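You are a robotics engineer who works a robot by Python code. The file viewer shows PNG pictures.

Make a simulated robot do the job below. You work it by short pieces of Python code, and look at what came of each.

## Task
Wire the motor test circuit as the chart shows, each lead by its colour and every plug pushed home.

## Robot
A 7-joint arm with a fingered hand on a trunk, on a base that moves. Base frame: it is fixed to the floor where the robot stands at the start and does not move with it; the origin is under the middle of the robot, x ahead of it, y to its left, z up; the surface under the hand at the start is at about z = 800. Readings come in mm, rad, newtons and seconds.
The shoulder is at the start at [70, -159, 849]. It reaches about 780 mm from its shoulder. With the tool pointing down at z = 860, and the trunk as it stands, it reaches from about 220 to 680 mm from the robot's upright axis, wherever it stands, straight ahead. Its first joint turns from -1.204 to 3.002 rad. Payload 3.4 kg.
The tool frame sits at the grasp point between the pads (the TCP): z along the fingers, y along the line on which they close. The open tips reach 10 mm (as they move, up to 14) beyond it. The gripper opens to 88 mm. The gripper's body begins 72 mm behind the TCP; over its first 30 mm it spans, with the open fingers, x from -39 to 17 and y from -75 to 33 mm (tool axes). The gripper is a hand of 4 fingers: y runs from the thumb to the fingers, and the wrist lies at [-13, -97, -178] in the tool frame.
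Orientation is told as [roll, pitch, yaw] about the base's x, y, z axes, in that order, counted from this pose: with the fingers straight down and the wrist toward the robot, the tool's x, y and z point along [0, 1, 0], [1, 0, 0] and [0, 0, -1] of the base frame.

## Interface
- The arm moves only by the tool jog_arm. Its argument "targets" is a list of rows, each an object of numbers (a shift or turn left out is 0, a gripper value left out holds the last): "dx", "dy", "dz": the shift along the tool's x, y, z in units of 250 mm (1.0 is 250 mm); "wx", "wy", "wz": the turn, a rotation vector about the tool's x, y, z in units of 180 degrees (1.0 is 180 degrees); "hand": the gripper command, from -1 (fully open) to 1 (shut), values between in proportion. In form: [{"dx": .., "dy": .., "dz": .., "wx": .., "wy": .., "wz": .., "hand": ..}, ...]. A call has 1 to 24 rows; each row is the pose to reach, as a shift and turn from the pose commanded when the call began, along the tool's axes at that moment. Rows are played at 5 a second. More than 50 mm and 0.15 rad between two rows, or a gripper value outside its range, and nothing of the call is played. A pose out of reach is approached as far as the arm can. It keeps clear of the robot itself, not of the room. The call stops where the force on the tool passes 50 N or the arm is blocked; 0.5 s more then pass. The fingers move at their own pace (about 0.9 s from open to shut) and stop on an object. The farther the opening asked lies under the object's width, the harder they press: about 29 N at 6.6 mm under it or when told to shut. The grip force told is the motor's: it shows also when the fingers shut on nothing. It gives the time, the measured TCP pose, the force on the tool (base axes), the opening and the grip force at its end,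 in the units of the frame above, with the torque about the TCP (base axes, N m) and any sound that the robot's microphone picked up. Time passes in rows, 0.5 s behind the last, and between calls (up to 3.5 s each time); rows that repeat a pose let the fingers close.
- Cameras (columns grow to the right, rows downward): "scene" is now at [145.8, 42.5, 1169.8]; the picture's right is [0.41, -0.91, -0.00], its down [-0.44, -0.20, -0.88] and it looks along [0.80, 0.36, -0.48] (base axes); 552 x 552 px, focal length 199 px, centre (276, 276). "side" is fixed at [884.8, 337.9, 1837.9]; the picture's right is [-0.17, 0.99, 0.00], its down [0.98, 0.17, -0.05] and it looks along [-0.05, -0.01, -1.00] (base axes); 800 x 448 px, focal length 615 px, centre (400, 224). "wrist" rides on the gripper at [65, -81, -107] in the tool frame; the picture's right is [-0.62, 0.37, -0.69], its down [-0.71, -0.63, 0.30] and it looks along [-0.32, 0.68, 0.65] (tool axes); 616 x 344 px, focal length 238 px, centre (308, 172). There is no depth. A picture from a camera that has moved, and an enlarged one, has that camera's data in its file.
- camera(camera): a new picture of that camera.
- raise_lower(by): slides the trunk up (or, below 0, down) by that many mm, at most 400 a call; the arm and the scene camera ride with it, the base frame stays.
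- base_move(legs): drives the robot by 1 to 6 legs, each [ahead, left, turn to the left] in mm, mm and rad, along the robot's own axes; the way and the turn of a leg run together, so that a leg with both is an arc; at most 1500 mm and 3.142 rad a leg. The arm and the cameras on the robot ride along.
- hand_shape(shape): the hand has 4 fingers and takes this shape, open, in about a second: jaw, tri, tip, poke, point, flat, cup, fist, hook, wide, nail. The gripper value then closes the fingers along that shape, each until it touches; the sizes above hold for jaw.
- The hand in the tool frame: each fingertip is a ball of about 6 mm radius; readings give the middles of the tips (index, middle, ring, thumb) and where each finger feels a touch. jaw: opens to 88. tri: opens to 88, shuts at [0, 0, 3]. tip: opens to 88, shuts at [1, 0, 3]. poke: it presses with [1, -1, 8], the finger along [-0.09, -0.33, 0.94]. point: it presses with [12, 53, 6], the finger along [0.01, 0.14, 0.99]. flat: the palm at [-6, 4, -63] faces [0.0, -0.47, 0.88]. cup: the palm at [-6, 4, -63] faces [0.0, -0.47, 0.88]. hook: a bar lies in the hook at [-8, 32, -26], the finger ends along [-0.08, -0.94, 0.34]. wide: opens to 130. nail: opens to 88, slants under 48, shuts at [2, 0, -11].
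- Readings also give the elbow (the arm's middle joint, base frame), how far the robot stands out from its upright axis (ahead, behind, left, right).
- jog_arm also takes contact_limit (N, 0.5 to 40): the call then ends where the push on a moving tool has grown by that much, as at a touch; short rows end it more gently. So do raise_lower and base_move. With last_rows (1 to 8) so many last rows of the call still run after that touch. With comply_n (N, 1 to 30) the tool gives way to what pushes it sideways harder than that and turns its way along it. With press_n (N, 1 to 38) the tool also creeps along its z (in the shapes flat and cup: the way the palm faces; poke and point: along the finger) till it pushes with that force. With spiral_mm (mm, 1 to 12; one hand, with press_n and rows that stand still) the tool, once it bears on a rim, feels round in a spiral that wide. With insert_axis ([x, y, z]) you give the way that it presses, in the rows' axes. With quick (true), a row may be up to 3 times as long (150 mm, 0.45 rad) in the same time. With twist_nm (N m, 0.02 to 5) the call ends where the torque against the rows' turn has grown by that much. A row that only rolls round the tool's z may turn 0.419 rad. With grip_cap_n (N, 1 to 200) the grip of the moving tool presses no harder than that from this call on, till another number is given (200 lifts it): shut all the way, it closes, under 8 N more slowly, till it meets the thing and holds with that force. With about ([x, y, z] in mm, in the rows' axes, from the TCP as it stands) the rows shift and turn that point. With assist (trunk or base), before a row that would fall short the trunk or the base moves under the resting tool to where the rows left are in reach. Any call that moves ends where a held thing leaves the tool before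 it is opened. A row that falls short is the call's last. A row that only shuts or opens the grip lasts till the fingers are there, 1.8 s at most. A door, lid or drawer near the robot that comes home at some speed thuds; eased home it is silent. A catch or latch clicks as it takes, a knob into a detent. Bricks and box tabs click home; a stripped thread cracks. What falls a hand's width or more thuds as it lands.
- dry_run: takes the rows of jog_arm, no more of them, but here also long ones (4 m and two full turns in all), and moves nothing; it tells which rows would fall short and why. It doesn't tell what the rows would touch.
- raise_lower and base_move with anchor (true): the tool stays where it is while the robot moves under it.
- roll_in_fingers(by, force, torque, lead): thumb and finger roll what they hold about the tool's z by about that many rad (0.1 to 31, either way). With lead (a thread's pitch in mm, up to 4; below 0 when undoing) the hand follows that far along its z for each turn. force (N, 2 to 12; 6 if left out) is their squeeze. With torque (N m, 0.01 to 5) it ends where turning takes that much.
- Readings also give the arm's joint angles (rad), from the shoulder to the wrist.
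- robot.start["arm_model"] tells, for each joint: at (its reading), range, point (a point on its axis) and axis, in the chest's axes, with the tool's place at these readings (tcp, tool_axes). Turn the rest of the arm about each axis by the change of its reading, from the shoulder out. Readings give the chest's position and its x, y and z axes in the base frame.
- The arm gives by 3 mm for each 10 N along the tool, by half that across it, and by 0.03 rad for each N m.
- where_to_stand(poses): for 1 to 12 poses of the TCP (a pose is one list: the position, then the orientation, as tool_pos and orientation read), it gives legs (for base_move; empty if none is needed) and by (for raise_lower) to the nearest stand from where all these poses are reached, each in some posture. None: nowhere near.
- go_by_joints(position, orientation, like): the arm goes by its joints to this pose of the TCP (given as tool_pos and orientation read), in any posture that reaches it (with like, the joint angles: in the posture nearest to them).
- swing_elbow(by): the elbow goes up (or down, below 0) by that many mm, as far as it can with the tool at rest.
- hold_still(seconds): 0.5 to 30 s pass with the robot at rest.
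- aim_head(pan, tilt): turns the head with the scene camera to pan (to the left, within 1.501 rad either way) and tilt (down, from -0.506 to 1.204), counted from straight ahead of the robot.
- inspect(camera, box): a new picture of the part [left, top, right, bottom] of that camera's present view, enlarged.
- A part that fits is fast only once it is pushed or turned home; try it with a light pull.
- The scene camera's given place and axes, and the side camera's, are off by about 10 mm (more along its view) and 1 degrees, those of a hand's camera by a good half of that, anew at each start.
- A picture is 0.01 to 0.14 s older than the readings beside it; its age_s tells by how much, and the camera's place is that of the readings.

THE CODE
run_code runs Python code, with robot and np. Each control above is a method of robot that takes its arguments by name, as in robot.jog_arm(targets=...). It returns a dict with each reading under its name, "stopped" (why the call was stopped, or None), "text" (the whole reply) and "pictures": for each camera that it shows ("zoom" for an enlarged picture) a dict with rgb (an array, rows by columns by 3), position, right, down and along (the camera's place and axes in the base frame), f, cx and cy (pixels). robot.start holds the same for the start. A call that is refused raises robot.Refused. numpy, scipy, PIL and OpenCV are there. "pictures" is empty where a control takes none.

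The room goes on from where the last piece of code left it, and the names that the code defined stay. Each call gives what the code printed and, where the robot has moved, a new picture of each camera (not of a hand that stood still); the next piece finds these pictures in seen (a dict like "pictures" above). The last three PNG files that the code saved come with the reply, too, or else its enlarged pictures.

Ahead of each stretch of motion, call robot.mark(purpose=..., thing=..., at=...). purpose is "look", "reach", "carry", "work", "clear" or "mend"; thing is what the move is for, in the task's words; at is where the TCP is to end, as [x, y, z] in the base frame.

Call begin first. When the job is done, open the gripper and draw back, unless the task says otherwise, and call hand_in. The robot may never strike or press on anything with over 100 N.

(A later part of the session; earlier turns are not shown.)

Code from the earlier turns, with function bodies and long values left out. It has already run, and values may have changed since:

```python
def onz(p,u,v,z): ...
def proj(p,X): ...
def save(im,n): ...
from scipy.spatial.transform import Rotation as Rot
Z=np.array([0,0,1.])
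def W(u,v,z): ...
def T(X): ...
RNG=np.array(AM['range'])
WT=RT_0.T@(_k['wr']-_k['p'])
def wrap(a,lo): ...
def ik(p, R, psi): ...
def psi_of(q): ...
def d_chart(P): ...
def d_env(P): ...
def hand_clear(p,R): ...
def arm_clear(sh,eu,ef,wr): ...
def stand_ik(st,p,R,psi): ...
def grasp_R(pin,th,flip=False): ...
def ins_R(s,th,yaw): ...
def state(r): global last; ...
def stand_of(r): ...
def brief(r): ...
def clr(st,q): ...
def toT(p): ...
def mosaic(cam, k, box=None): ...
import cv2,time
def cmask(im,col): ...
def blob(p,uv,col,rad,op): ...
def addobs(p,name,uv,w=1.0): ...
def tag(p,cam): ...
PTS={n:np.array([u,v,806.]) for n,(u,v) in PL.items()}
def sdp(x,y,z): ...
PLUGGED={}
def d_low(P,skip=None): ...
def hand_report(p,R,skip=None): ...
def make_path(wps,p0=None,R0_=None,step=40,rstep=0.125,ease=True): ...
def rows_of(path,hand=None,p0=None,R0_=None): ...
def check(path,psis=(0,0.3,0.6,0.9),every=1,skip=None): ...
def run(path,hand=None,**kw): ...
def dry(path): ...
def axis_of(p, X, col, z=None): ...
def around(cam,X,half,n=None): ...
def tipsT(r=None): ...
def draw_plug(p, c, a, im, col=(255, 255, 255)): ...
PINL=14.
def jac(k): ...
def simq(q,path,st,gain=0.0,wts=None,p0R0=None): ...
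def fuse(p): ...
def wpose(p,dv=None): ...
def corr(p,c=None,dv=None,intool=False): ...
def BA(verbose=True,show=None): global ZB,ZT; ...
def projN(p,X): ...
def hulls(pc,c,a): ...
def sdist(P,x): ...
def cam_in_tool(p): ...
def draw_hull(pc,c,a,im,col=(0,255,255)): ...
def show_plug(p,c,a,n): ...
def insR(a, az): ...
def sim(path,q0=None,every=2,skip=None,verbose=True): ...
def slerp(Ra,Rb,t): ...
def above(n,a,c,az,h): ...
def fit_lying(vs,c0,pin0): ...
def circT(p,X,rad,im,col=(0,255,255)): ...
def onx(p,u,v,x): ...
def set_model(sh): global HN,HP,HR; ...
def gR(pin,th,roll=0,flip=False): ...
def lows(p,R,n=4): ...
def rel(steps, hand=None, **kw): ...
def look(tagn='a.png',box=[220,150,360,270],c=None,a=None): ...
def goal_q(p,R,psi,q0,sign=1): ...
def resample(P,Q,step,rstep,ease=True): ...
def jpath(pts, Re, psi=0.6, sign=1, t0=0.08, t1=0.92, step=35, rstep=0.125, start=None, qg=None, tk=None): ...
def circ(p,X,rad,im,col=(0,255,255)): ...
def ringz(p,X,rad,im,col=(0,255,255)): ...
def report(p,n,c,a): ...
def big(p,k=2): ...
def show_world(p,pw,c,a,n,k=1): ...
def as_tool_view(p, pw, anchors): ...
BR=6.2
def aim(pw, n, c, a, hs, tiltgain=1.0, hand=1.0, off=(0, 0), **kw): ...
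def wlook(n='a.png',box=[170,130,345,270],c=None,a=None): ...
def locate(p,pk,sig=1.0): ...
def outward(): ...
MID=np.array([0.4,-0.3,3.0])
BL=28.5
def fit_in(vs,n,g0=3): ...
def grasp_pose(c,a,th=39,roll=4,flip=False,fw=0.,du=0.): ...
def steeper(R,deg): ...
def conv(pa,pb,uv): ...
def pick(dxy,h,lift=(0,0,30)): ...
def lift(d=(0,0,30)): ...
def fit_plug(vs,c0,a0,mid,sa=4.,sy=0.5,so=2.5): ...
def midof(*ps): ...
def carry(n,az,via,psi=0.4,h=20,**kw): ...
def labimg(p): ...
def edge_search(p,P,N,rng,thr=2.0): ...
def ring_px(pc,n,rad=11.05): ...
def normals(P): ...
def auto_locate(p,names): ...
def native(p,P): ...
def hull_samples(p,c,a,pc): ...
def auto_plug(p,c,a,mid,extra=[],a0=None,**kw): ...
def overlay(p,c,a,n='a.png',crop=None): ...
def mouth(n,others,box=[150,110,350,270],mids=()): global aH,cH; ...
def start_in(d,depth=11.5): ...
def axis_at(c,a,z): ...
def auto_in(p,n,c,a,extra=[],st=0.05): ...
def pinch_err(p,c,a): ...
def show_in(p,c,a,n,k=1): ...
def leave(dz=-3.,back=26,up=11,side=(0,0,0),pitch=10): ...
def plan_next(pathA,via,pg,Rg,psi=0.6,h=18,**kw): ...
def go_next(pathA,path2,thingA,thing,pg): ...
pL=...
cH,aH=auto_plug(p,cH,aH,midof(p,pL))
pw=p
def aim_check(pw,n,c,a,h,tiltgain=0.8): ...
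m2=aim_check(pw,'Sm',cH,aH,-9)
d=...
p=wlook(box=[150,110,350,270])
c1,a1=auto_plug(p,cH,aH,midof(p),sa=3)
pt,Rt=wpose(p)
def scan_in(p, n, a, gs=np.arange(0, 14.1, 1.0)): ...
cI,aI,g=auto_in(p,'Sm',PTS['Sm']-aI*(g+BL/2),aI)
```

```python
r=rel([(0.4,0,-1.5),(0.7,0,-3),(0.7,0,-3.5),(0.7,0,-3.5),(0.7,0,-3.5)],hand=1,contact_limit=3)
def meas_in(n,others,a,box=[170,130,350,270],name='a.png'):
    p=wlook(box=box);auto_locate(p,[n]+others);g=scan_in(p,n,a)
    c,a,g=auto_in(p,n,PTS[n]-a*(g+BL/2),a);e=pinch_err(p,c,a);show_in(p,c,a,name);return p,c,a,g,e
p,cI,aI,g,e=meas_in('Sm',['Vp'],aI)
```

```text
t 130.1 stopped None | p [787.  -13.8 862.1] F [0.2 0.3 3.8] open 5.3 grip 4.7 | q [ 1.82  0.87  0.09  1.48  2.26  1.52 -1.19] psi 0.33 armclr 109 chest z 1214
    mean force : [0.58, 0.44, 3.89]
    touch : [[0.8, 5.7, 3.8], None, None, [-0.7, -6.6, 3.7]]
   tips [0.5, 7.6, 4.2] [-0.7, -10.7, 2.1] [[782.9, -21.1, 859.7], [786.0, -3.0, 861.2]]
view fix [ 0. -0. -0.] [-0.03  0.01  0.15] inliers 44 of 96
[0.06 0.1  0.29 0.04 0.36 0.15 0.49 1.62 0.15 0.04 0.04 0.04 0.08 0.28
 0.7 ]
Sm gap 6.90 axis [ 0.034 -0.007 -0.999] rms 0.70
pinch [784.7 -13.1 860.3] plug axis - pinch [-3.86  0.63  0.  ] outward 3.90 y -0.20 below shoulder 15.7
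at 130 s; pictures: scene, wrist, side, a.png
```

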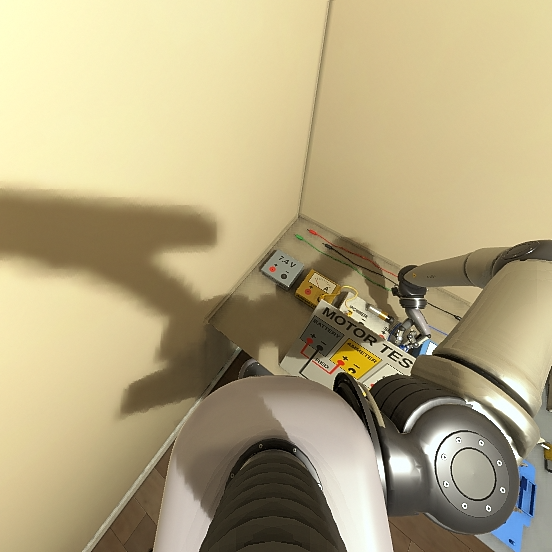

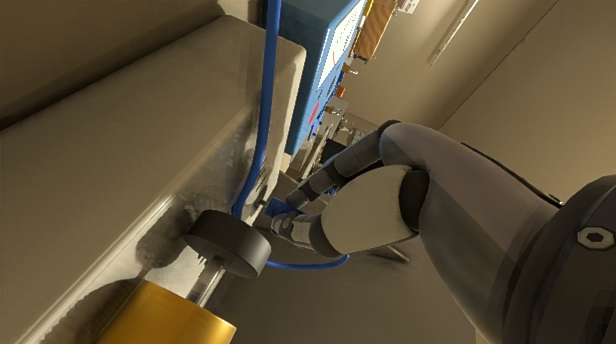

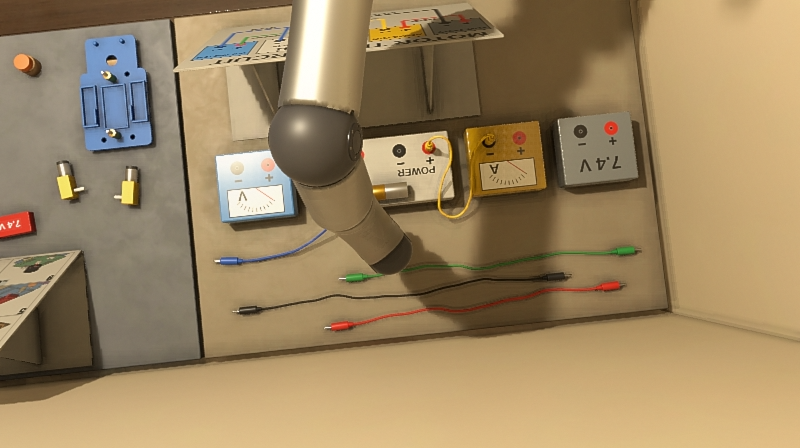

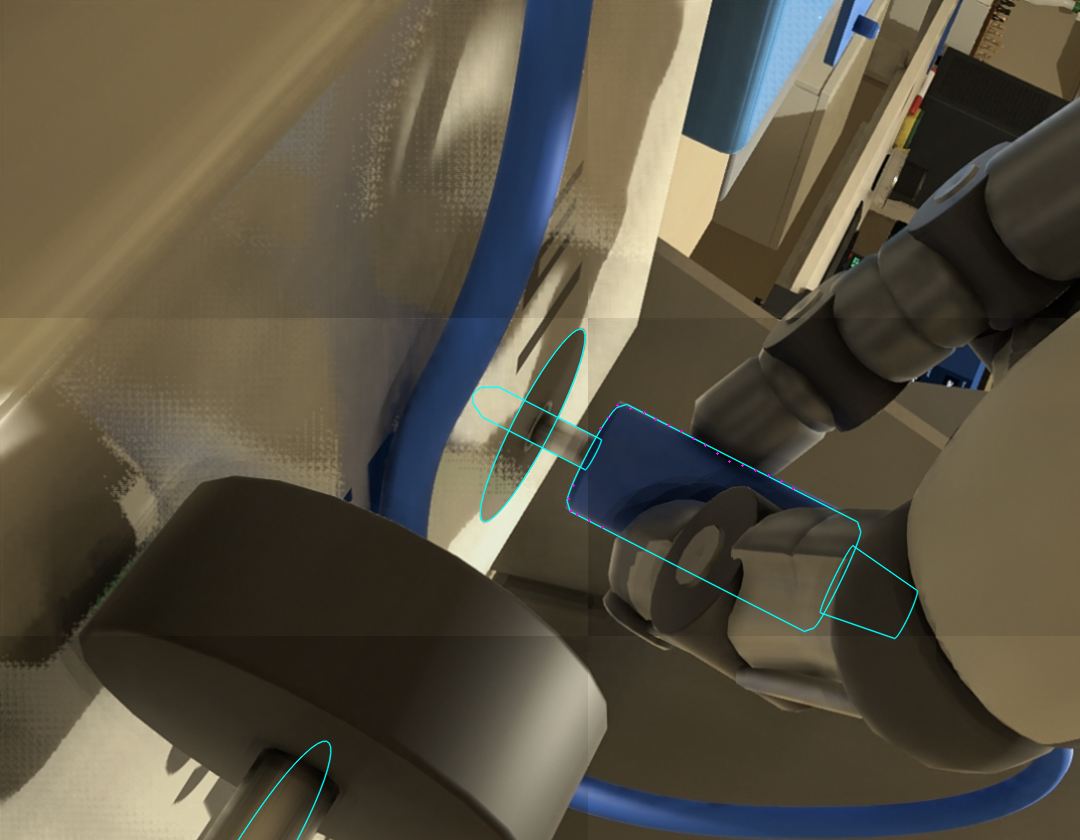

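```python
def recentre(e,c,a,below=7.,sag=1.5,extra=0.3):
    pt,Rt=wpose(p);m=pt+Rt@MID;zt=(c-a*BL/2)[2]-below;t=axis_at(c,a,zt)-m;t[2]+=sag;t[:2]*=1+extra/max(1,np.linalg.norm(t[:2]))
    return rel([(0,0,sag),(0,0,sag),(t[0]*0.6,t[1]*0.6,sag+(t[2]-sag)*0.5),t,t],hand=0.67)
r=recentre(e,cI,aI)
p,cI,aI,g,e=meas_in('Sm',['Vp'],aI)
```

```text
t 131.7 stopped None | p [780.  -12.5 870.1] F [ 0.5  0.8 -0.6] open 12.0 grip 0.0 | q [ 1.88  0.88  0.06  1.55  2.25  1.52 -1.16] psi 0.35 armclr 115 chest z 1214
   tips [1.6, 13.3, 4.3] [0.3, -13.9, 3.1] [[775.8, -25.5, 866.8], [779.1, 1.5, 867.8]]
view fix [-0.    0.01 -0.  ] [-0.13 -0.18  0.46] inliers 46 of 96
[0.03 0.03 0.13 0.37 0.1  0.1  0.32 1.44 0.14 0.02 0.02 0.03 0.04 0.02
 0.04]
Sm gap 6.48 axis [ 0.023 -0.004 -1.   ] rms 0.43
pinch [778.5 -12.6 869.3] plug axis - pinch [2.41 0.07 0.  ] outward -2.40 y -0.34 below shoulder 6.3
at 132 s; pictures: scene, wrist, side, a.png
```

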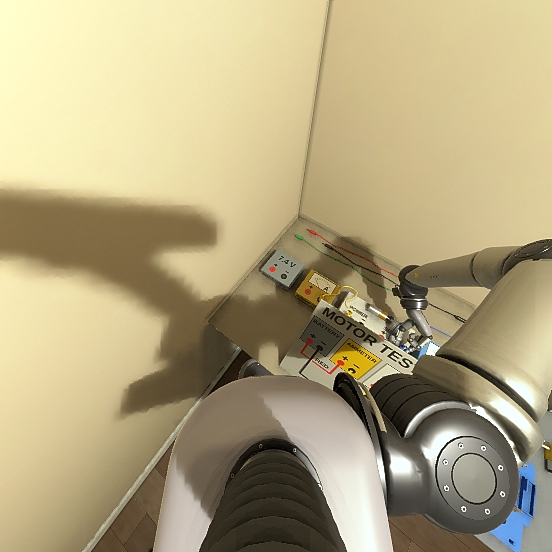

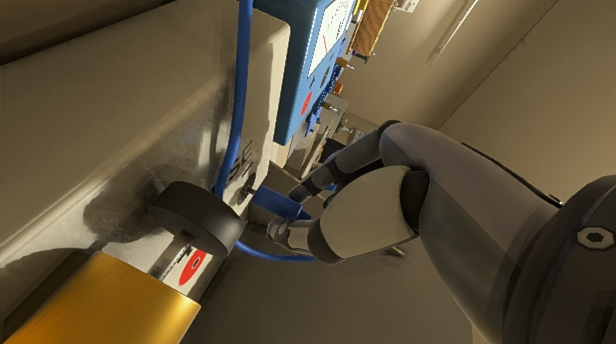

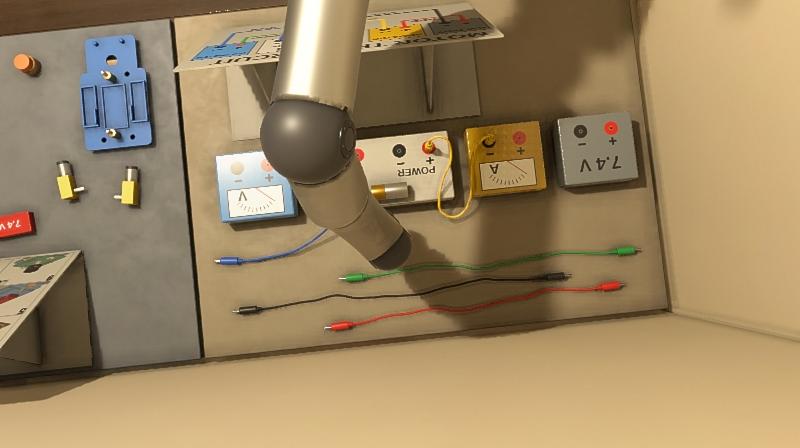

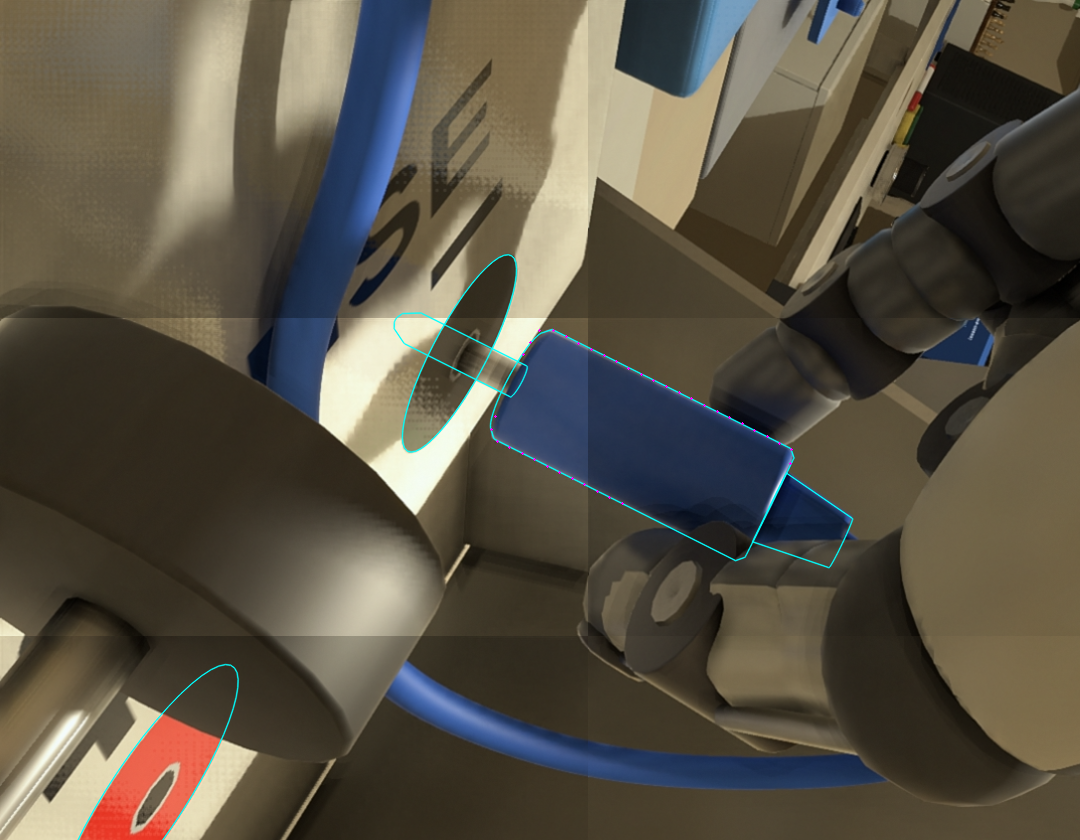

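```python
def firm(e,dz=0):
    t=np.array([e[0],e[1],dz]);return rel([t*0.6,t,t,t,t],hand=[0.67,0.67,1,1,1],grip_cap_n=12)
r=firm(e*0.9,-0.5)
p,cI,aI,g,e=meas_in('Sm',['Vp'],aI)
```

```text
t 133.8 stopped None | p [783.4 -12.8 870. ] F [-0.3 -0.4 -0.3] open 6.0 grip 12.1 | q [ 1.87  0.88  0.07  1.53  2.25  1.53 -1.17] psi 0.35 armclr 112 chest z 1214
    mean force : [-0.01, -0.48, 0.26]
    touch : [[1.0, 4.8, 4.0], None, None, [1.0, -7.6, 1.7]]
   tips [0.3, 7.7, 3.9] [0.8, -11.1, 1.8] [[779.5, -20.2, 867.9], [783.6, -1.7, 868.0]]
view fix [-0.    0.01 -0.  ] [-0.27  0.01  1.16] inliers 47 of 96
[0.07 0.11 0.1  0.39 0.06 0.21 0.31 1.38 0.15 0.03 0.03 0.02 0.04 0.03
 0.05]
Sm gap 6.27 axis [-0.016 -0.046 -0.999] rms 0.51
pinch [781.3 -11.9 868.5] plug axis - pinch [0.67 0.57 0.  ] outward -0.62 y -0.64 below shoulder 6.9
at 134 s; pictures: scene, wrist, side, a.png
```

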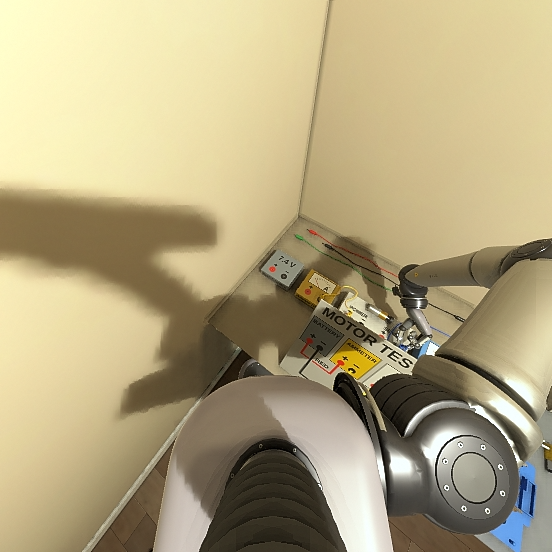

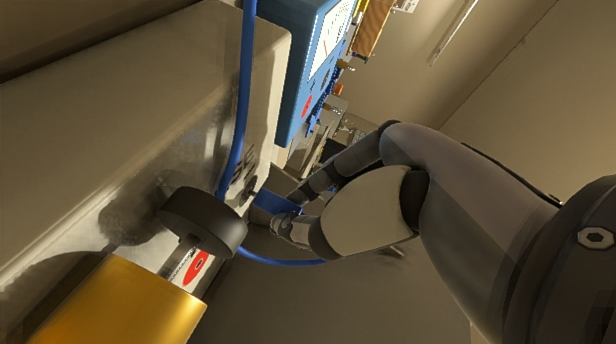

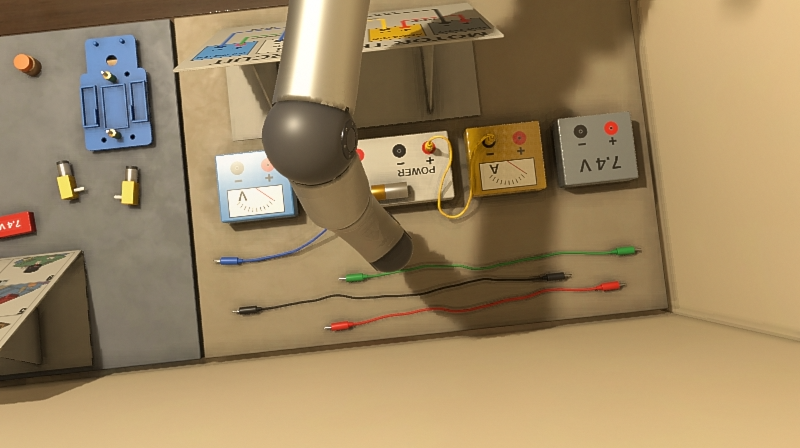

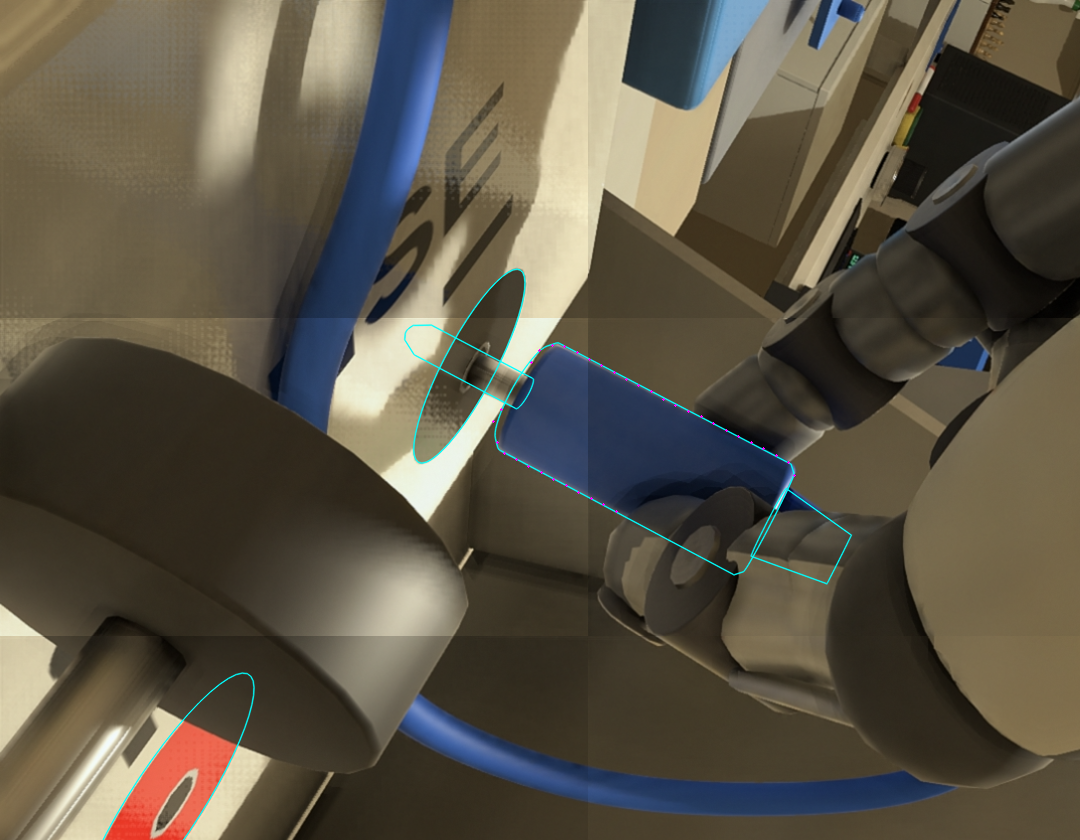

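```python
def push_home(n,c,a,g,extra=7.5,lim=16):
    pt,Rt=wpose(p);m=pt+Rt@MID;s=(PTS[n]-axis_at(c,a,m[2]))[:2]*0.8;D=g+extra
    zs=np.r_[np.arange(1,D,1.6),D,D,D]
    return rel([(s[0]*min(1,(i+1)/3),s[1]*min(1,(i+1)/3),-z) for i,z in enumerate(zs)],hand=1,contact_limit=lim)
r=push_home('Sm',cI,aI,g)
p,cI,aI,g,e=meas_in('Sm',['Vp'],aI)
```

```text
t 136.2 stopped None | p [783.4 -15.6 861. ] F [ 1.1  0.7 12.3] open 5.5 grip 11.6 | q [ 1.81  0.87  0.1   1.49  2.26  1.52 -1.18] psi 0.33 armclr 112 chest z 1215
    mean force : [1.15, 0.94, 12.08]
    touch : [[0.6, 4.9, 4.1], None, None, [-0.2, -7.5, 1.3]]
    heard : snap
   tips [0.3, 7.7, 3.9] [-1.7, -11.3, 1.8] [[779.4, -23.0, 858.9], [782.2, -4.1, 861.1]]
view fix [-0.01  0.   -0.  ] [-0.19  0.68  0.14] inliers 38 of 96
[0.87 0.75 0.34 0.12 0.09 0.06 0.04 0.06 0.05 0.04 0.04 0.03 0.03 0.11
 0.06]
Sm gap 0.00 axis [-0.  0. -1.] rms 0.90
pinch [781.  -13.6 858.8] plug axis - pinch [0.54 0.98 0.  ] outward -0.45 y -1.03 below shoulder 10.4
at 136 s; pictures: scene, wrist, side, a.png
```

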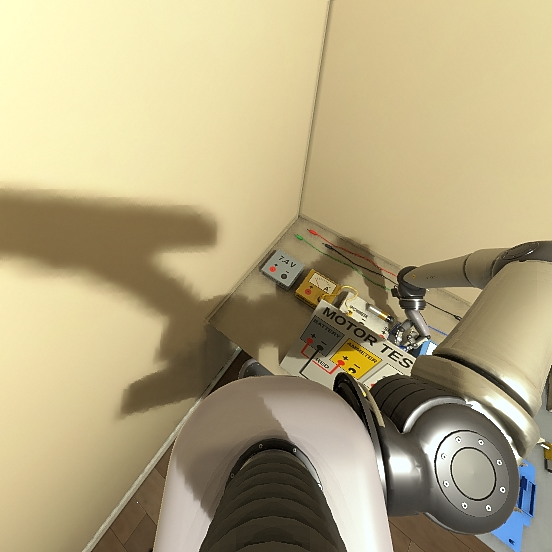

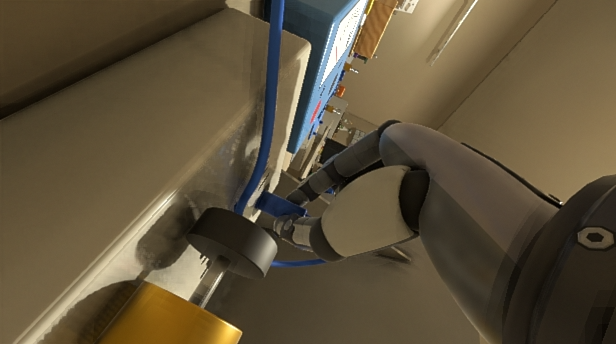

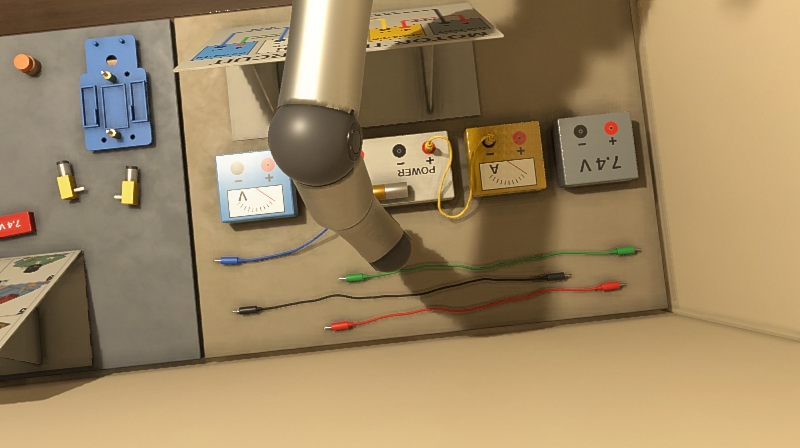

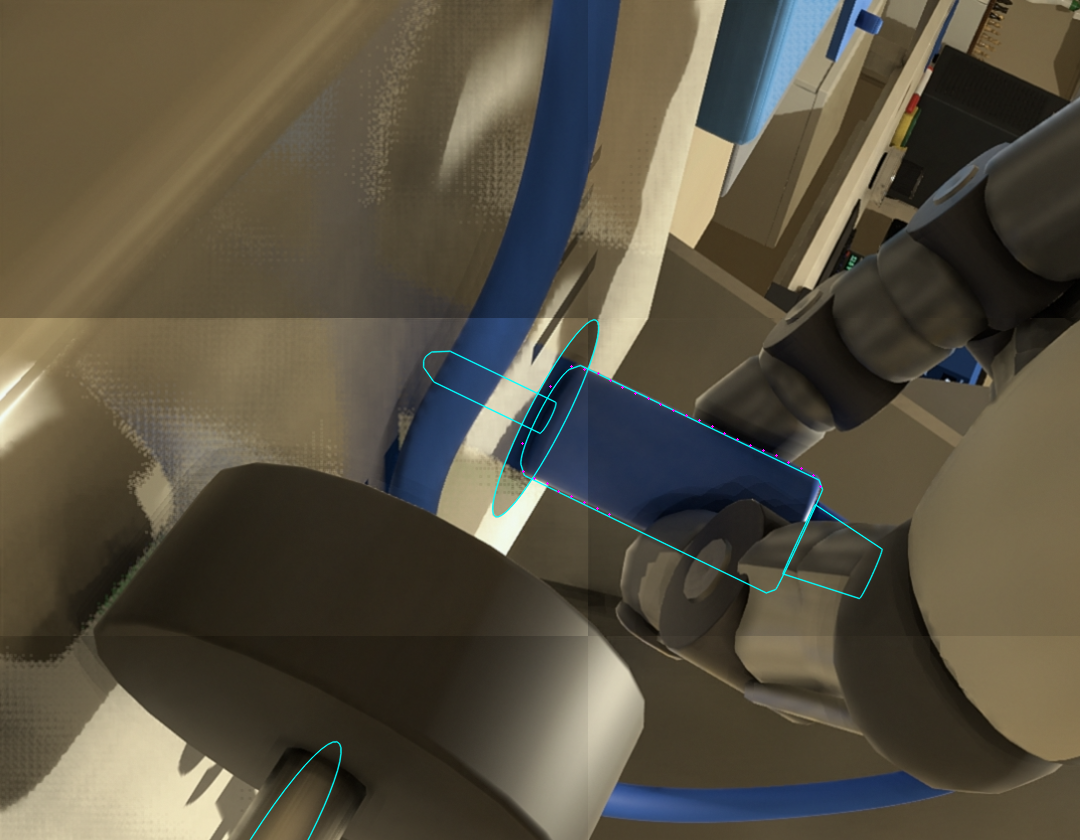

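```python
def pull(F=None):
    F=T(last['wrist_force'])[2] if F is None else F;D=F*0.65+2.4
    return rel([(0,0,D*0.4),(0,0,D*0.8),(0,0,D),(0,0,D),(0,0,D)],hand=1)
robot.mark(purpose='work',thing='light pull on the blue plug in motor sense minus',at=list(W(*(state(last)[0]+Z*5))))
r=pull();PLUGGED['Sm']='b'
p,cI,aI,g,e=meas_in('Sm',['Vp'],aI)
zs=around('side',np.array([935,-190,806.]),60,'b.png');print(zs['rgb'].shape,proj(corr(zs),[935,-190,806.]))
```

```text
t 137.3 stopped None | p [782.6 -13.6 866.2] F [1.2 1.7 0.4] open 5.7 grip 11.8 | q [ 1.85  0.88  0.08  1.52  2.25  1.52 -1.17] psi 0.35 armclr 113 chest z 1214
    mean force : [-0.22, 1.61, 0.1]
    touch : [[1.3, 5.3, 3.2], None, None, [2.6, -8.4, 2.5]]
   tips [0.3, 7.7, 3.9] [3.2, -11.2, 2.8] [[778.6, -21.0, 864.1], [783.2, -2.5, 861.7]]
view fix [-0. -0.  0.] [ 0.01 -0.34  0.09] inliers 38 of 96
[0.32 0.49 0.18 0.04 0.08 0.06 0.04 0.07 0.06 0.04 0.02 0.03 0.06 0.08
 0.1 ]
Sm gap 0.40 axis [ 0.056  0.009 -0.998] rms 0.59
pinch [780.9 -12.9 864. ] plug axis - pinch [-0.72  0.06  0.  ] outward 0.72 y 0.02 below shoulder 5.5
(448, 800, 3) [403.03477465 221.38517216]
at 137 s; pictures: scene, wrist, side, a.png, b.png
```

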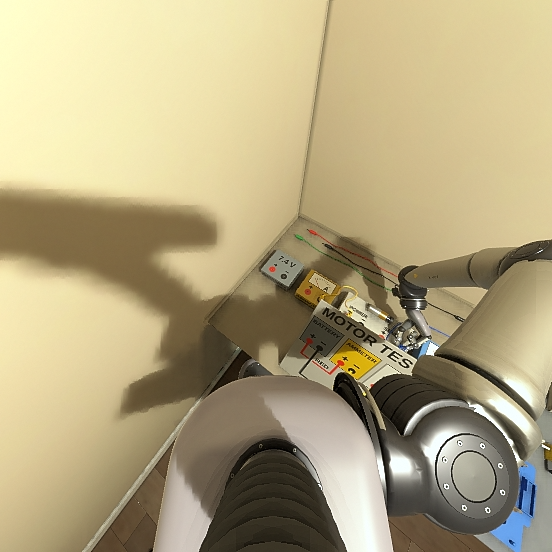

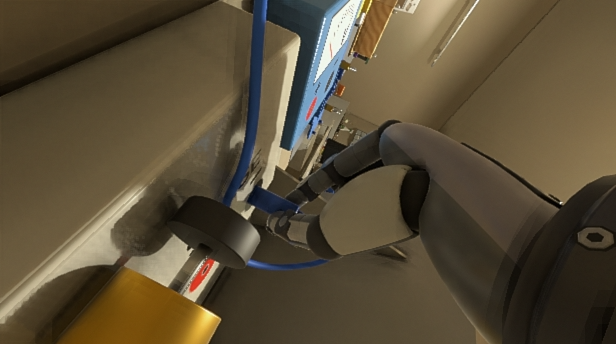

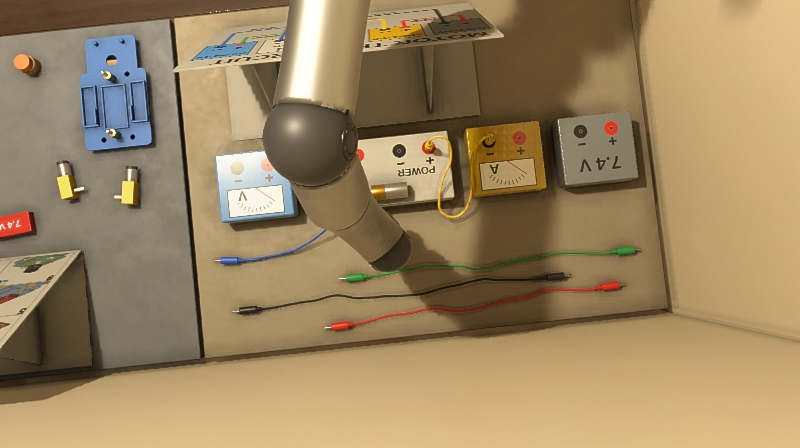

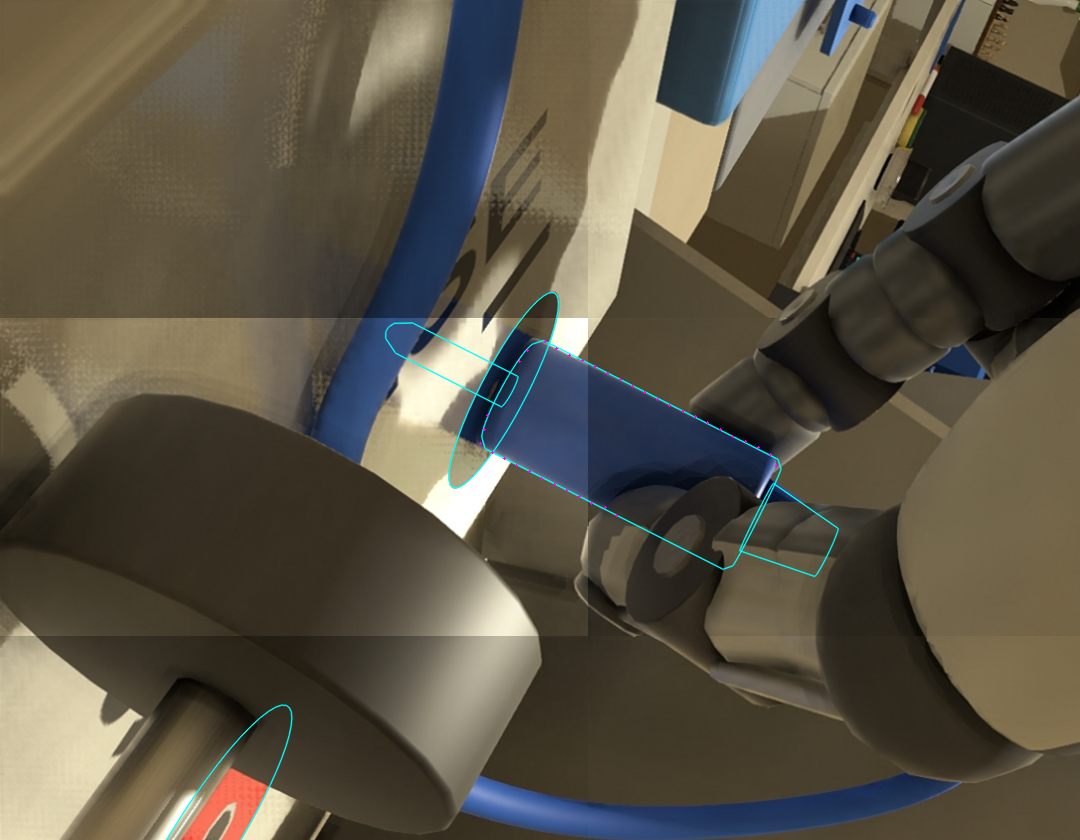

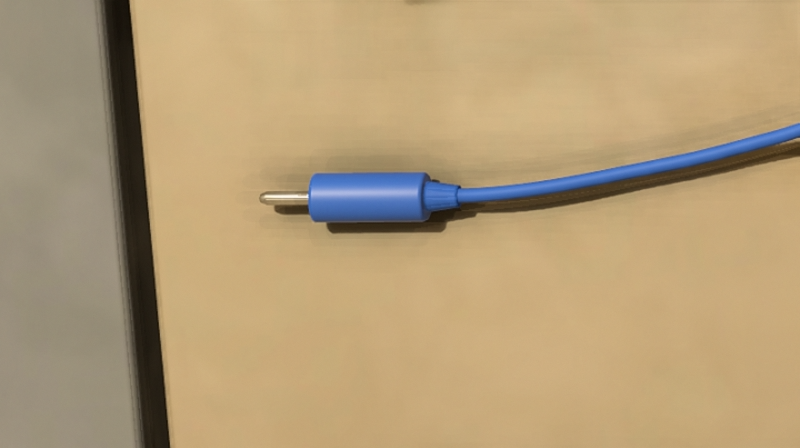

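```python
r=rel([(0,-0.5,1.2),(0,-0.7,2.2),(0,-0.7,2.2),(0,-0.7,2.2)],hand=1)
p,cI,aI,g,e=meas_in('Sm',['Vp'],aI)
pk=dict(b=[(330,173),(370,173),(410,173),(330,221),(370,221),(410,221),(309,186),(309,208)],p=[(259,198),(280,192),(280,205),(298,191),(298,205)])
c0=onz(corr(zs),370,197,806.3);a0=onz(corr(zs),259,198,806.3)-c0
cB,aB=fit_lying([(zs,pk)],c0,a0);im=zs['rgb'].copy();draw_hull(corr(zs),cB,aB,im);save(im,'b.png')
```

```text
t 138.4 stopped None | p [783.8 -15.  867. ] F [ 0.1  2.1 -1.9] open 5.7 grip 12.0 | q [ 1.86  0.88  0.08  1.53  2.25  1.52 -1.17] psi 0.35 armclr 113 chest z 1214
    mean force : [-0.25, 2.67, -1.8]
    touch : [[0.8, 3.8, 2.8], None, None, [2.8, -7.9, 3.7]]
   tips [0.3, 7.7, 3.9] [3.1, -11.7, 2.9] [[779.8, -22.3, 864.9], [784.3, -3.4, 862.5]]
view fix [-0.    0.01  0.  ] [-0.33  0.13  0.64] inliers 39 of 96
[0.42 0.71 0.2  0.08 0.07 0.02 0.07 0.05 0.03 0.05 0.04 0.01 0.02 0.03
 0.03]
Sm gap 0.45 axis [ 0.054  0.046 -0.997] rms 0.57
pinch [781.  -13.8 865.5] plug axis - pinch [-0.82  0.03  0.  ] outward 0.82 y 0.06 below shoulder 4.0
lying [ 928.1 -197.1  806.4] [-0.098 -0.995  0.   ] rms 0.41 [ 0. -0. -0.]
at 138 s; pictures: scene, wrist, side, a.png, b.png
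```

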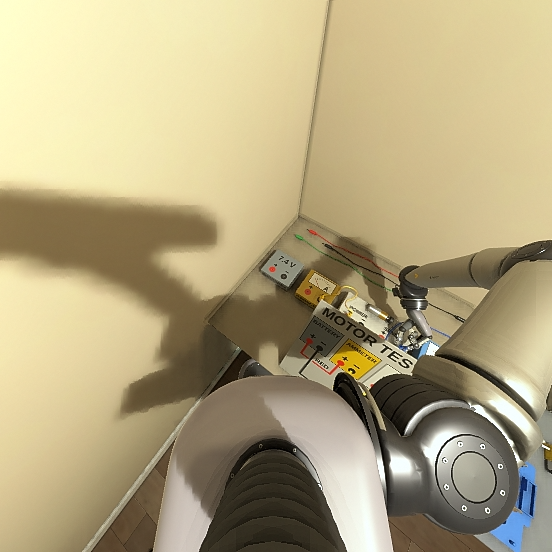

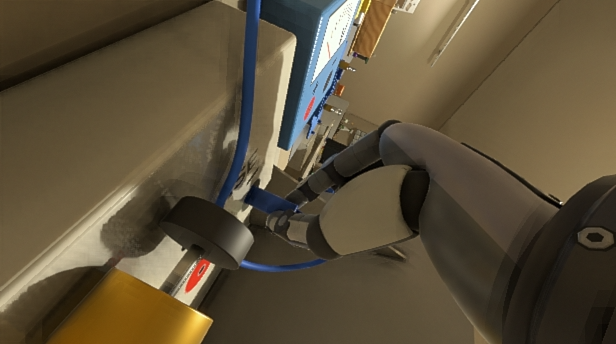

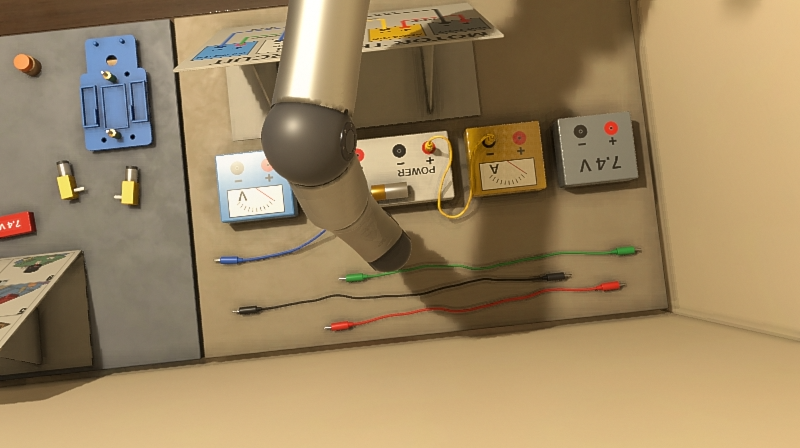

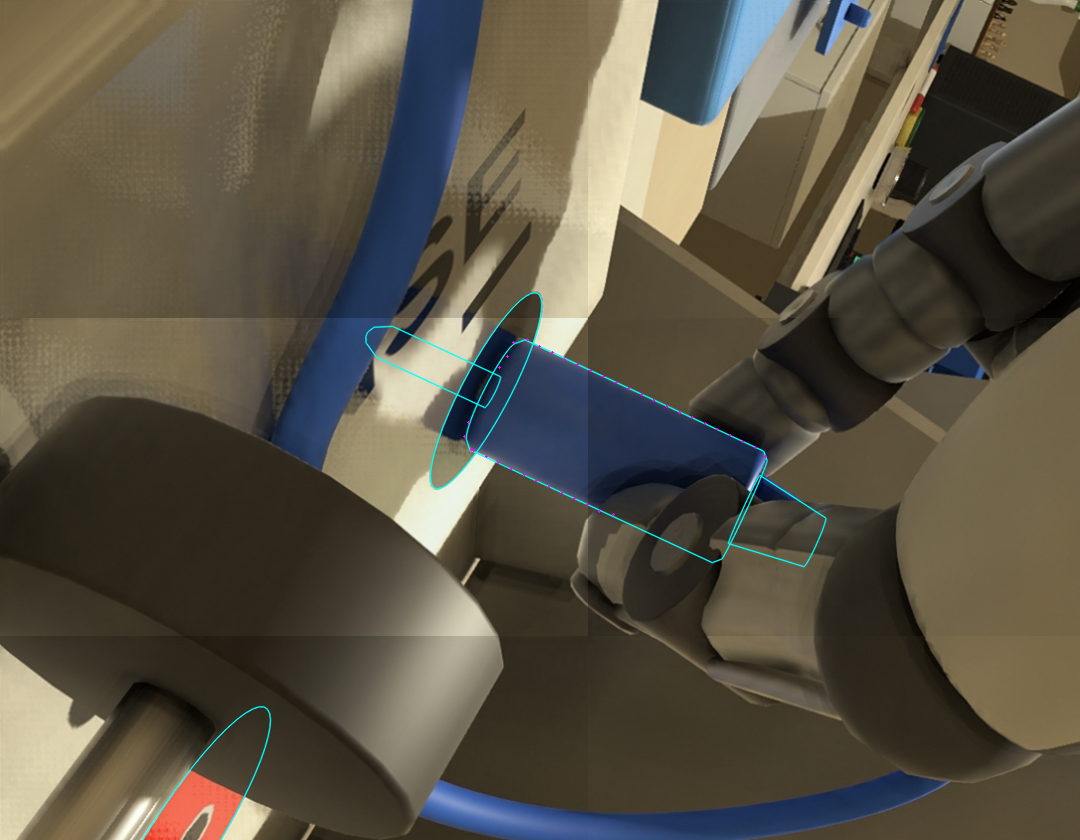

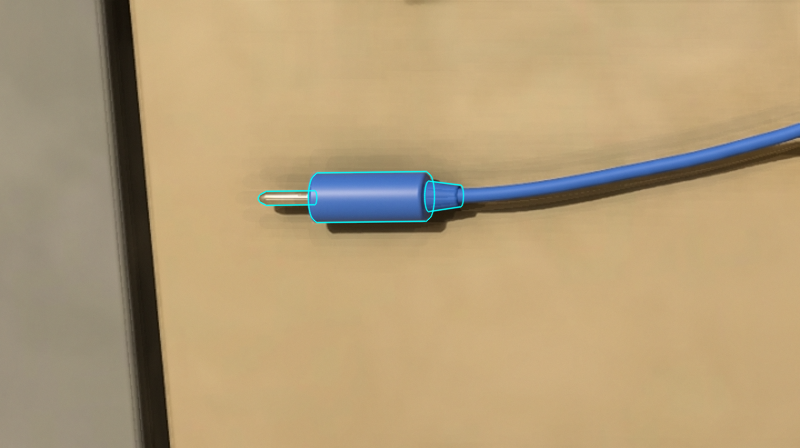

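```python
st=stand_of(last)
pg,Rg=grasp_pose(cB,aB,39,4,True);print(pg,hand_report(pg,Rg),pg+Rg@WT)
for psi in (0,0.2,0.4,0.6,0.8):
    print(psi,[(q.round(2),round(c)) for q,c in stand_ik(st,pg,Rg,psi)])
for az in (0,10,20,30,40,50):
    pe,Re=above('Vm',np.array([0.83,0,0.56]),np.array([-1,0,6.]),az,-14)
    print(az,hand_report(pe,Re),[(psi,[(q.round(2),round(c)) for q,c in stand_ik(st,pe,Re,psi)]) for psi in(0.2,0.5)])
```

```text
[ 927.88443865 -194.82255122  808.47148262] (np.float64(27.06008051011031), 'wrist', np.float64(5.35360155168064), 'DIP') [1026.93991949  -82.23378912  945.18559938]
0 [(array([ 1.19,  0.92,  0.31,  0.52, -0.67, -1.43, -2.81]), 23), (array([1.19, 0.92, 0.31, 0.52, 2.47, 1.43, 0.33]), 23)]
0.2 [(array([ 1.15,  0.96,  0.53,  0.52, -0.87, -1.47, -2.77]), 23), (array([1.15, 0.96, 0.53, 0.52, 2.27, 1.47, 0.37]), 23)]
0.4 [(array([ 1.09,  1.01,  0.77,  0.52, -1.07, -1.51, -2.74]), 23), (array([1.09, 1.01, 0.77, 0.52, 2.07, 1.51, 0.4 ]), 23)]
0.6 [(array([ 1.02,  1.04,  1.03,  0.52, -1.26, -1.55, -2.72]), 23), (array([1.02, 1.04, 1.03, 0.52, 1.88, 1.55, 0.42]), 23)]
0.8 [(array([ 0.92,  1.06,  1.31,  0.52, -1.46, -1.6 , -2.71]), 23), (array([0.92, 1.06, 1.31, 0.52, 1.68, 1.6 , 0.43]), 23)]
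0 (np.float64(97.98990271432774), 'wrist', np.float64(12.120484515728776), 'DIP') [(0.2, [(array([ 1.61,  1.26,  0.14,  0.99, -0.77, -1.66,  1.66]), 94), (array([ 1.61,  1.26,  0.14,  0.99,  2.37,  1.66, -1.48]), 94)]), (0.5, [(array([ 1.39,  1.4 ,  0.62,  0.99, -1.03, -1.77,  1.75]), 93), (array([ 1.39,  1.4 ,  0.62,  0.99,  2.12,  1.77, -1.39]), 93)])]
10 (np.float64(100.10050421462324), 'wrist', np.float64(12.120484515728776), 'DIP') [(0.2, [(array([ 1.75,  1.21,  0.01,  1.11, -0.87, -1.57,  1.66]), 96), (array([ 1.75,  1.21,  0.01,  1.11,  2.27,  1.57, -1.48]), 96)]), (0.5, [(array([ 1.63,  1.37,  0.37,  1.11, -1.12, -1.7 ,  1.74]), 96), (array([ 1.63,  1.37,  0.37,  1.11,  2.02,  1.7 , -1.4 ]), 96)])]
20 (np.float64(99.56134921301172), 'thIP', np.float64(12.120484515728776), 'DIP') [(0.2, [(array([ 1.85,  1.17, -0.08,  1.24, -0.98, -1.49,  1.67]), 103), (array([ 1.85,  1.17, -0.08,  1.24,  2.16,  1.49, -1.47]), 103)]), (0.5, [(array([ 1.81,  1.34,  0.2 ,  1.24, -1.23, -1.64,  1.75]), 103), (array([ 1.81,  1.34,  0.2 ,  1.24,  1.91,  1.64, -1.39]), 103)])]
30 (np.float64(94.81714752491881), 'thIP', np.float64(12.120484515728776), 'DIP') [(0.2, [(array([ 1.92,  1.12, -0.14,  1.37, -1.1 , -1.41,  1.7 ]), 116), (array([ 1.92,  1.12, -0.14,  1.37,  2.04,  1.41, -1.44]), 116)]), (0.5, [(array([ 1.94,  1.31,  0.07,  1.37, -1.34, -1.59,  1.76]), 116), (array([ 1.94,  1.31,  0.07,  1.37,  1.8 ,  1.59, -1.38]), 116)])]
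40 (np.float64(89.87845171762591), 'thIP', np.float64(12.120484515728776), 'DIP') [(0.2, [(array([ 1.97,  1.07, -0.19,  1.5 , -1.24, -1.35,  1.75]), 125), (array([ 1.97,  1.07, -0.19,  1.5 ,  1.9 ,  1.35, -1.4 ]), 125)]), (0.5, [(array([ 2.03,  1.28, -0.02,  1.5 , -1.47, -1.54,  1.79]), 118), (array([ 2.03,  1.28, -0.02,  1.5 ,  1.67,  1.54, -1.35]), 118)])]
50 (np.float64(84.87095106552971), 'thIP', np.float64(12.120484515728776), 'DIP') [(0.2, [(array([ 2.01,  1.04, -0.22,  1.62, -1.39, -1.3 ,  1.81]), 128), (array([ 2.01,  1.04, -0.22,  1.62,  1.75,  1.3 , -1.33]), 128)]), (0.5, [(array([ 2.09,  1.26, -0.09,  1.62, -1.61, -1.51,  1.82]), 114), (array([ 2.09,  1.26, -0.09,  1.62,  1.54,  1.51, -1.32]), 114)])]
at 138 s; pictures: none, as the robot has not moved
```

```python
z=around('scene',PTS['Sm']+np.array([20,0,30]),46,'a.png')
pathA,p1,R1=leave(dz=-4.5,side=(0,1.5,0))
for psi in(0.2,0.4):
    path2=plan_next(pathA,[np.array([850,-22,912.]),np.array([912,-140,890.])],pg,Rg,psi=psi,t0=0.1,t1=0.85)
    sim(pathA+path2,every=2,verbose=psi==0.4)
print(robot.dry_run(targets=rows_of((pathA+path2)[:24]))['text'][:300])
```

```text
n 25 min arm 23 env 27 low 10 lim 0.18 | max err 0.1 dq 0.18 end [ 1.36  0.87 -0.03  0.67  2.68  1.36  0.3 ] psi -0.22 arm 23 env 27 wrist low 20 PIP
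0 [784. -15. 862.] [ 1.82  0.88  0.1   1.5   2.26  1.52 -1.18] psi 0.34 arm 112 env 88 DIP low 10 mid2 lim 0.49 err 0.0 dq 0.00
2 [788. -15. 865.] [ 1.85  0.88  0.08  1.51  2.25  1.51 -1.16] psi 0.35 arm 111 env 91 DIP low 14 thIP lim 0.50 err 0.0 dq 0.03
4 [810. -16. 878.] [ 2.01  0.89  0.01  1.59  2.19  1.45 -1.06] psi 0.39 arm 106 env 110 wrist low 22 thIP lim 0.55 err 0.1 dq 0.08
6 [843. -20. 910.] [ 2.1   0.88 -0.03  1.52  2.21  1.54 -1.07] psi 0.40 arm 76 env 80 wrist low 48 thIP lim 0.46 err 0.1 dq 0.06
8 [862. -30. 911.] [ 2.12  0.86 -0.08  1.48  2.24  1.52 -0.87] psi 0.36 arm 66 env 66 cam low 57 thIP lim 0.49 err 0.1 dq 0.10
10 [875. -48. 909.] [ 2.13  0.85 -0.13  1.45  2.26  1.48 -0.68] psi 0.31 arm 61 env 54 cam low 71 thIP lim 0.53 err 0.1 dq 0.10
12 [886. -69. 906.] [ 2.13  0.85 -0.18  1.42  2.29  1.44 -0.49] psi 0.25 arm 57 env 47 cam low 69 DIP lim 0.57 err 0.1 dq 0.10
14 [895. -91. 902.] [ 2.1   0.85 -0.23  1.38  2.33  1.39 -0.3 ] psi 0.19 arm 53 env 46 cam low 66 DIP lim 0.53 err 0.1 dq 0.09
16 [ 903. -113.  898.] [ 2.06  0.85 -0.25  1.32  2.38  1.36 -0.11] psi 0.13 arm 48 env 49 cam low 62 DIP lim 0.49 err 0.1 dq 0.09
18 [ 910. -133.  892.] [ 1.99  0.85 -0.26  1.25  2.43  1.33  0.08] psi 0.06 arm 43 env 47 wrist low 56 DIP lim 0.43 err 0.1 dq 0.09
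20 [ 916. -151.  884.] [ 1.89  0.85 -0.25  1.15  2.49  1.31  0.26] psi -0.01 arm 37 env 41 wrist low 48 DIP lim 0.37 err 0.1 dq 0.09
22 [ 924. -175.  858.] [ 1.65  0.86 -0.16  0.93  2.59  1.32  0.39] psi -0.11 arm 27 env 31 wrist low 30 DIP lim 0.28 err 0.1 dq 0.15
24 [ 928. -195.  826.] [ 1.36  0.87 -0.03  0.67  2.67  1.36  0.31] psi -0.21 arm 23 env 27 wrist low 20 PIP lim 0.19 err 0.0 dq 0.10
n 25 min arm 23 env 27 low 10 lim 0.19 | max err 0.1 dq 0.19 end [ 1.36  0.87 -0.03  0.67  2.67  1.36  0.31] psi -0.21 arm 23 env 27 wrist low 20 PIP
every row is in reach
fingertips at the last pose, as now bent (base frame): [[936.0, 62.0, 836.0], [935.0, 102.0, 873.0], [936.0, 117.0, 869.0], [956.0, 64.0, 840.0]]
at 138 s; pictures: scene, wrist, side, a.png
```

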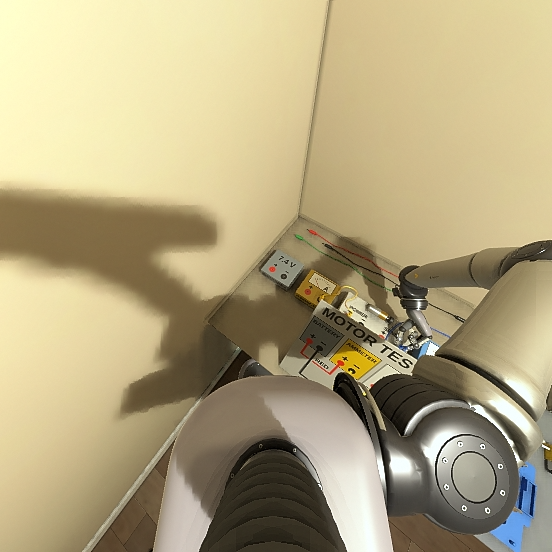

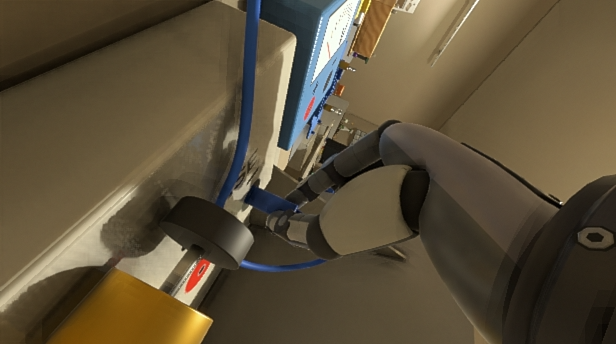

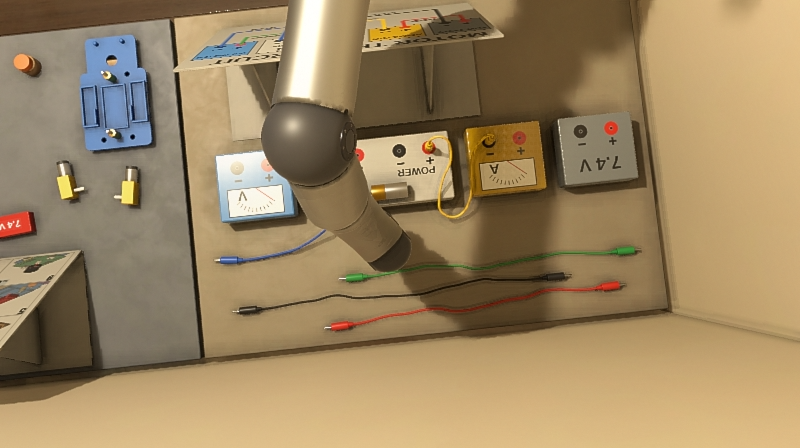

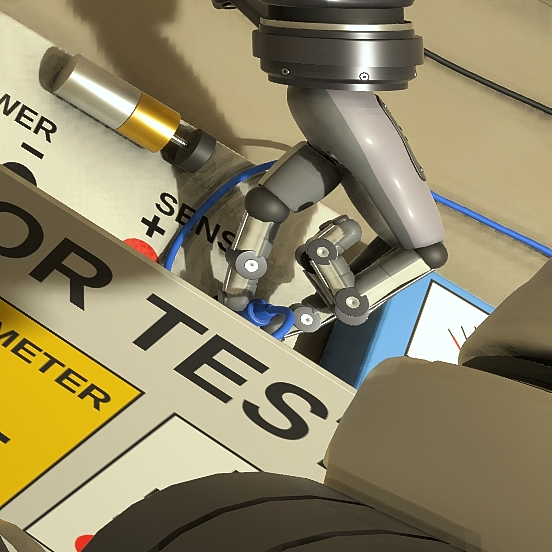

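```python
desc=[(pg+Z*h,Rg) for h in (12,6,0,-3)]
qs=sim(pathA+path2+desc,verbose=False)
for via,t0,t1 in (([[850,-22,912.],[905,-120,880.]],0.02,0.6),([[850,-22,912.],[905,-160,880.]],0.3,0.95),([[850,-22,905.],[900,-150,870.]],0.15,0.85)):
    pp=plan_next(pathA,[np.array(v,float) for v in via],pg,Rg,psi=0.6,t0=t0,t1=t1);sim(pathA+pp+desc,verbose=False)
print(RNG)
```

```text
n 29 min arm 23 env 27 low 2 lim 0.12 | max err 0.1 dq 0.19 end [1.17 0.84 0.06 0.48 2.74 1.41 0.27] psi -0.27 arm 23 env 27 wrist low 2 DIP
n 30 min arm 23 env 27 low 2 lim 0.11 | max err 0.1 dq 0.21 end [1.17 0.84 0.04 0.48 2.76 1.41 0.27] psi -0.29 arm 23 env 27 wrist low 2 DIP
n 29 min arm 23 env 27 low 2 lim 0.16 | max err 0.1 dq 0.14 end [1.17 0.85 0.1  0.48 2.7  1.41 0.28] psi -0.23 arm 23 env 27 wrist low 2 DIP
n 29 min arm 23 env 27 low 2 lim 0.14 | max err 0.1 dq 0.21 end [1.17 0.85 0.08 0.48 2.72 1.41 0.28] psi -0.25 arm 23 env 27 wrist low 2 DIP
[[-1.15192  2.96706]
 [-0.40143  2.56563]
 [-2.56563  2.56563]
 [ 0.03491  2.51327]
 [-2.86234  2.86234]
 [-2.00713  2.00713]
 [-3.00197  3.00197]]
at 138 s; pictures: none, as the robot has not moved
```

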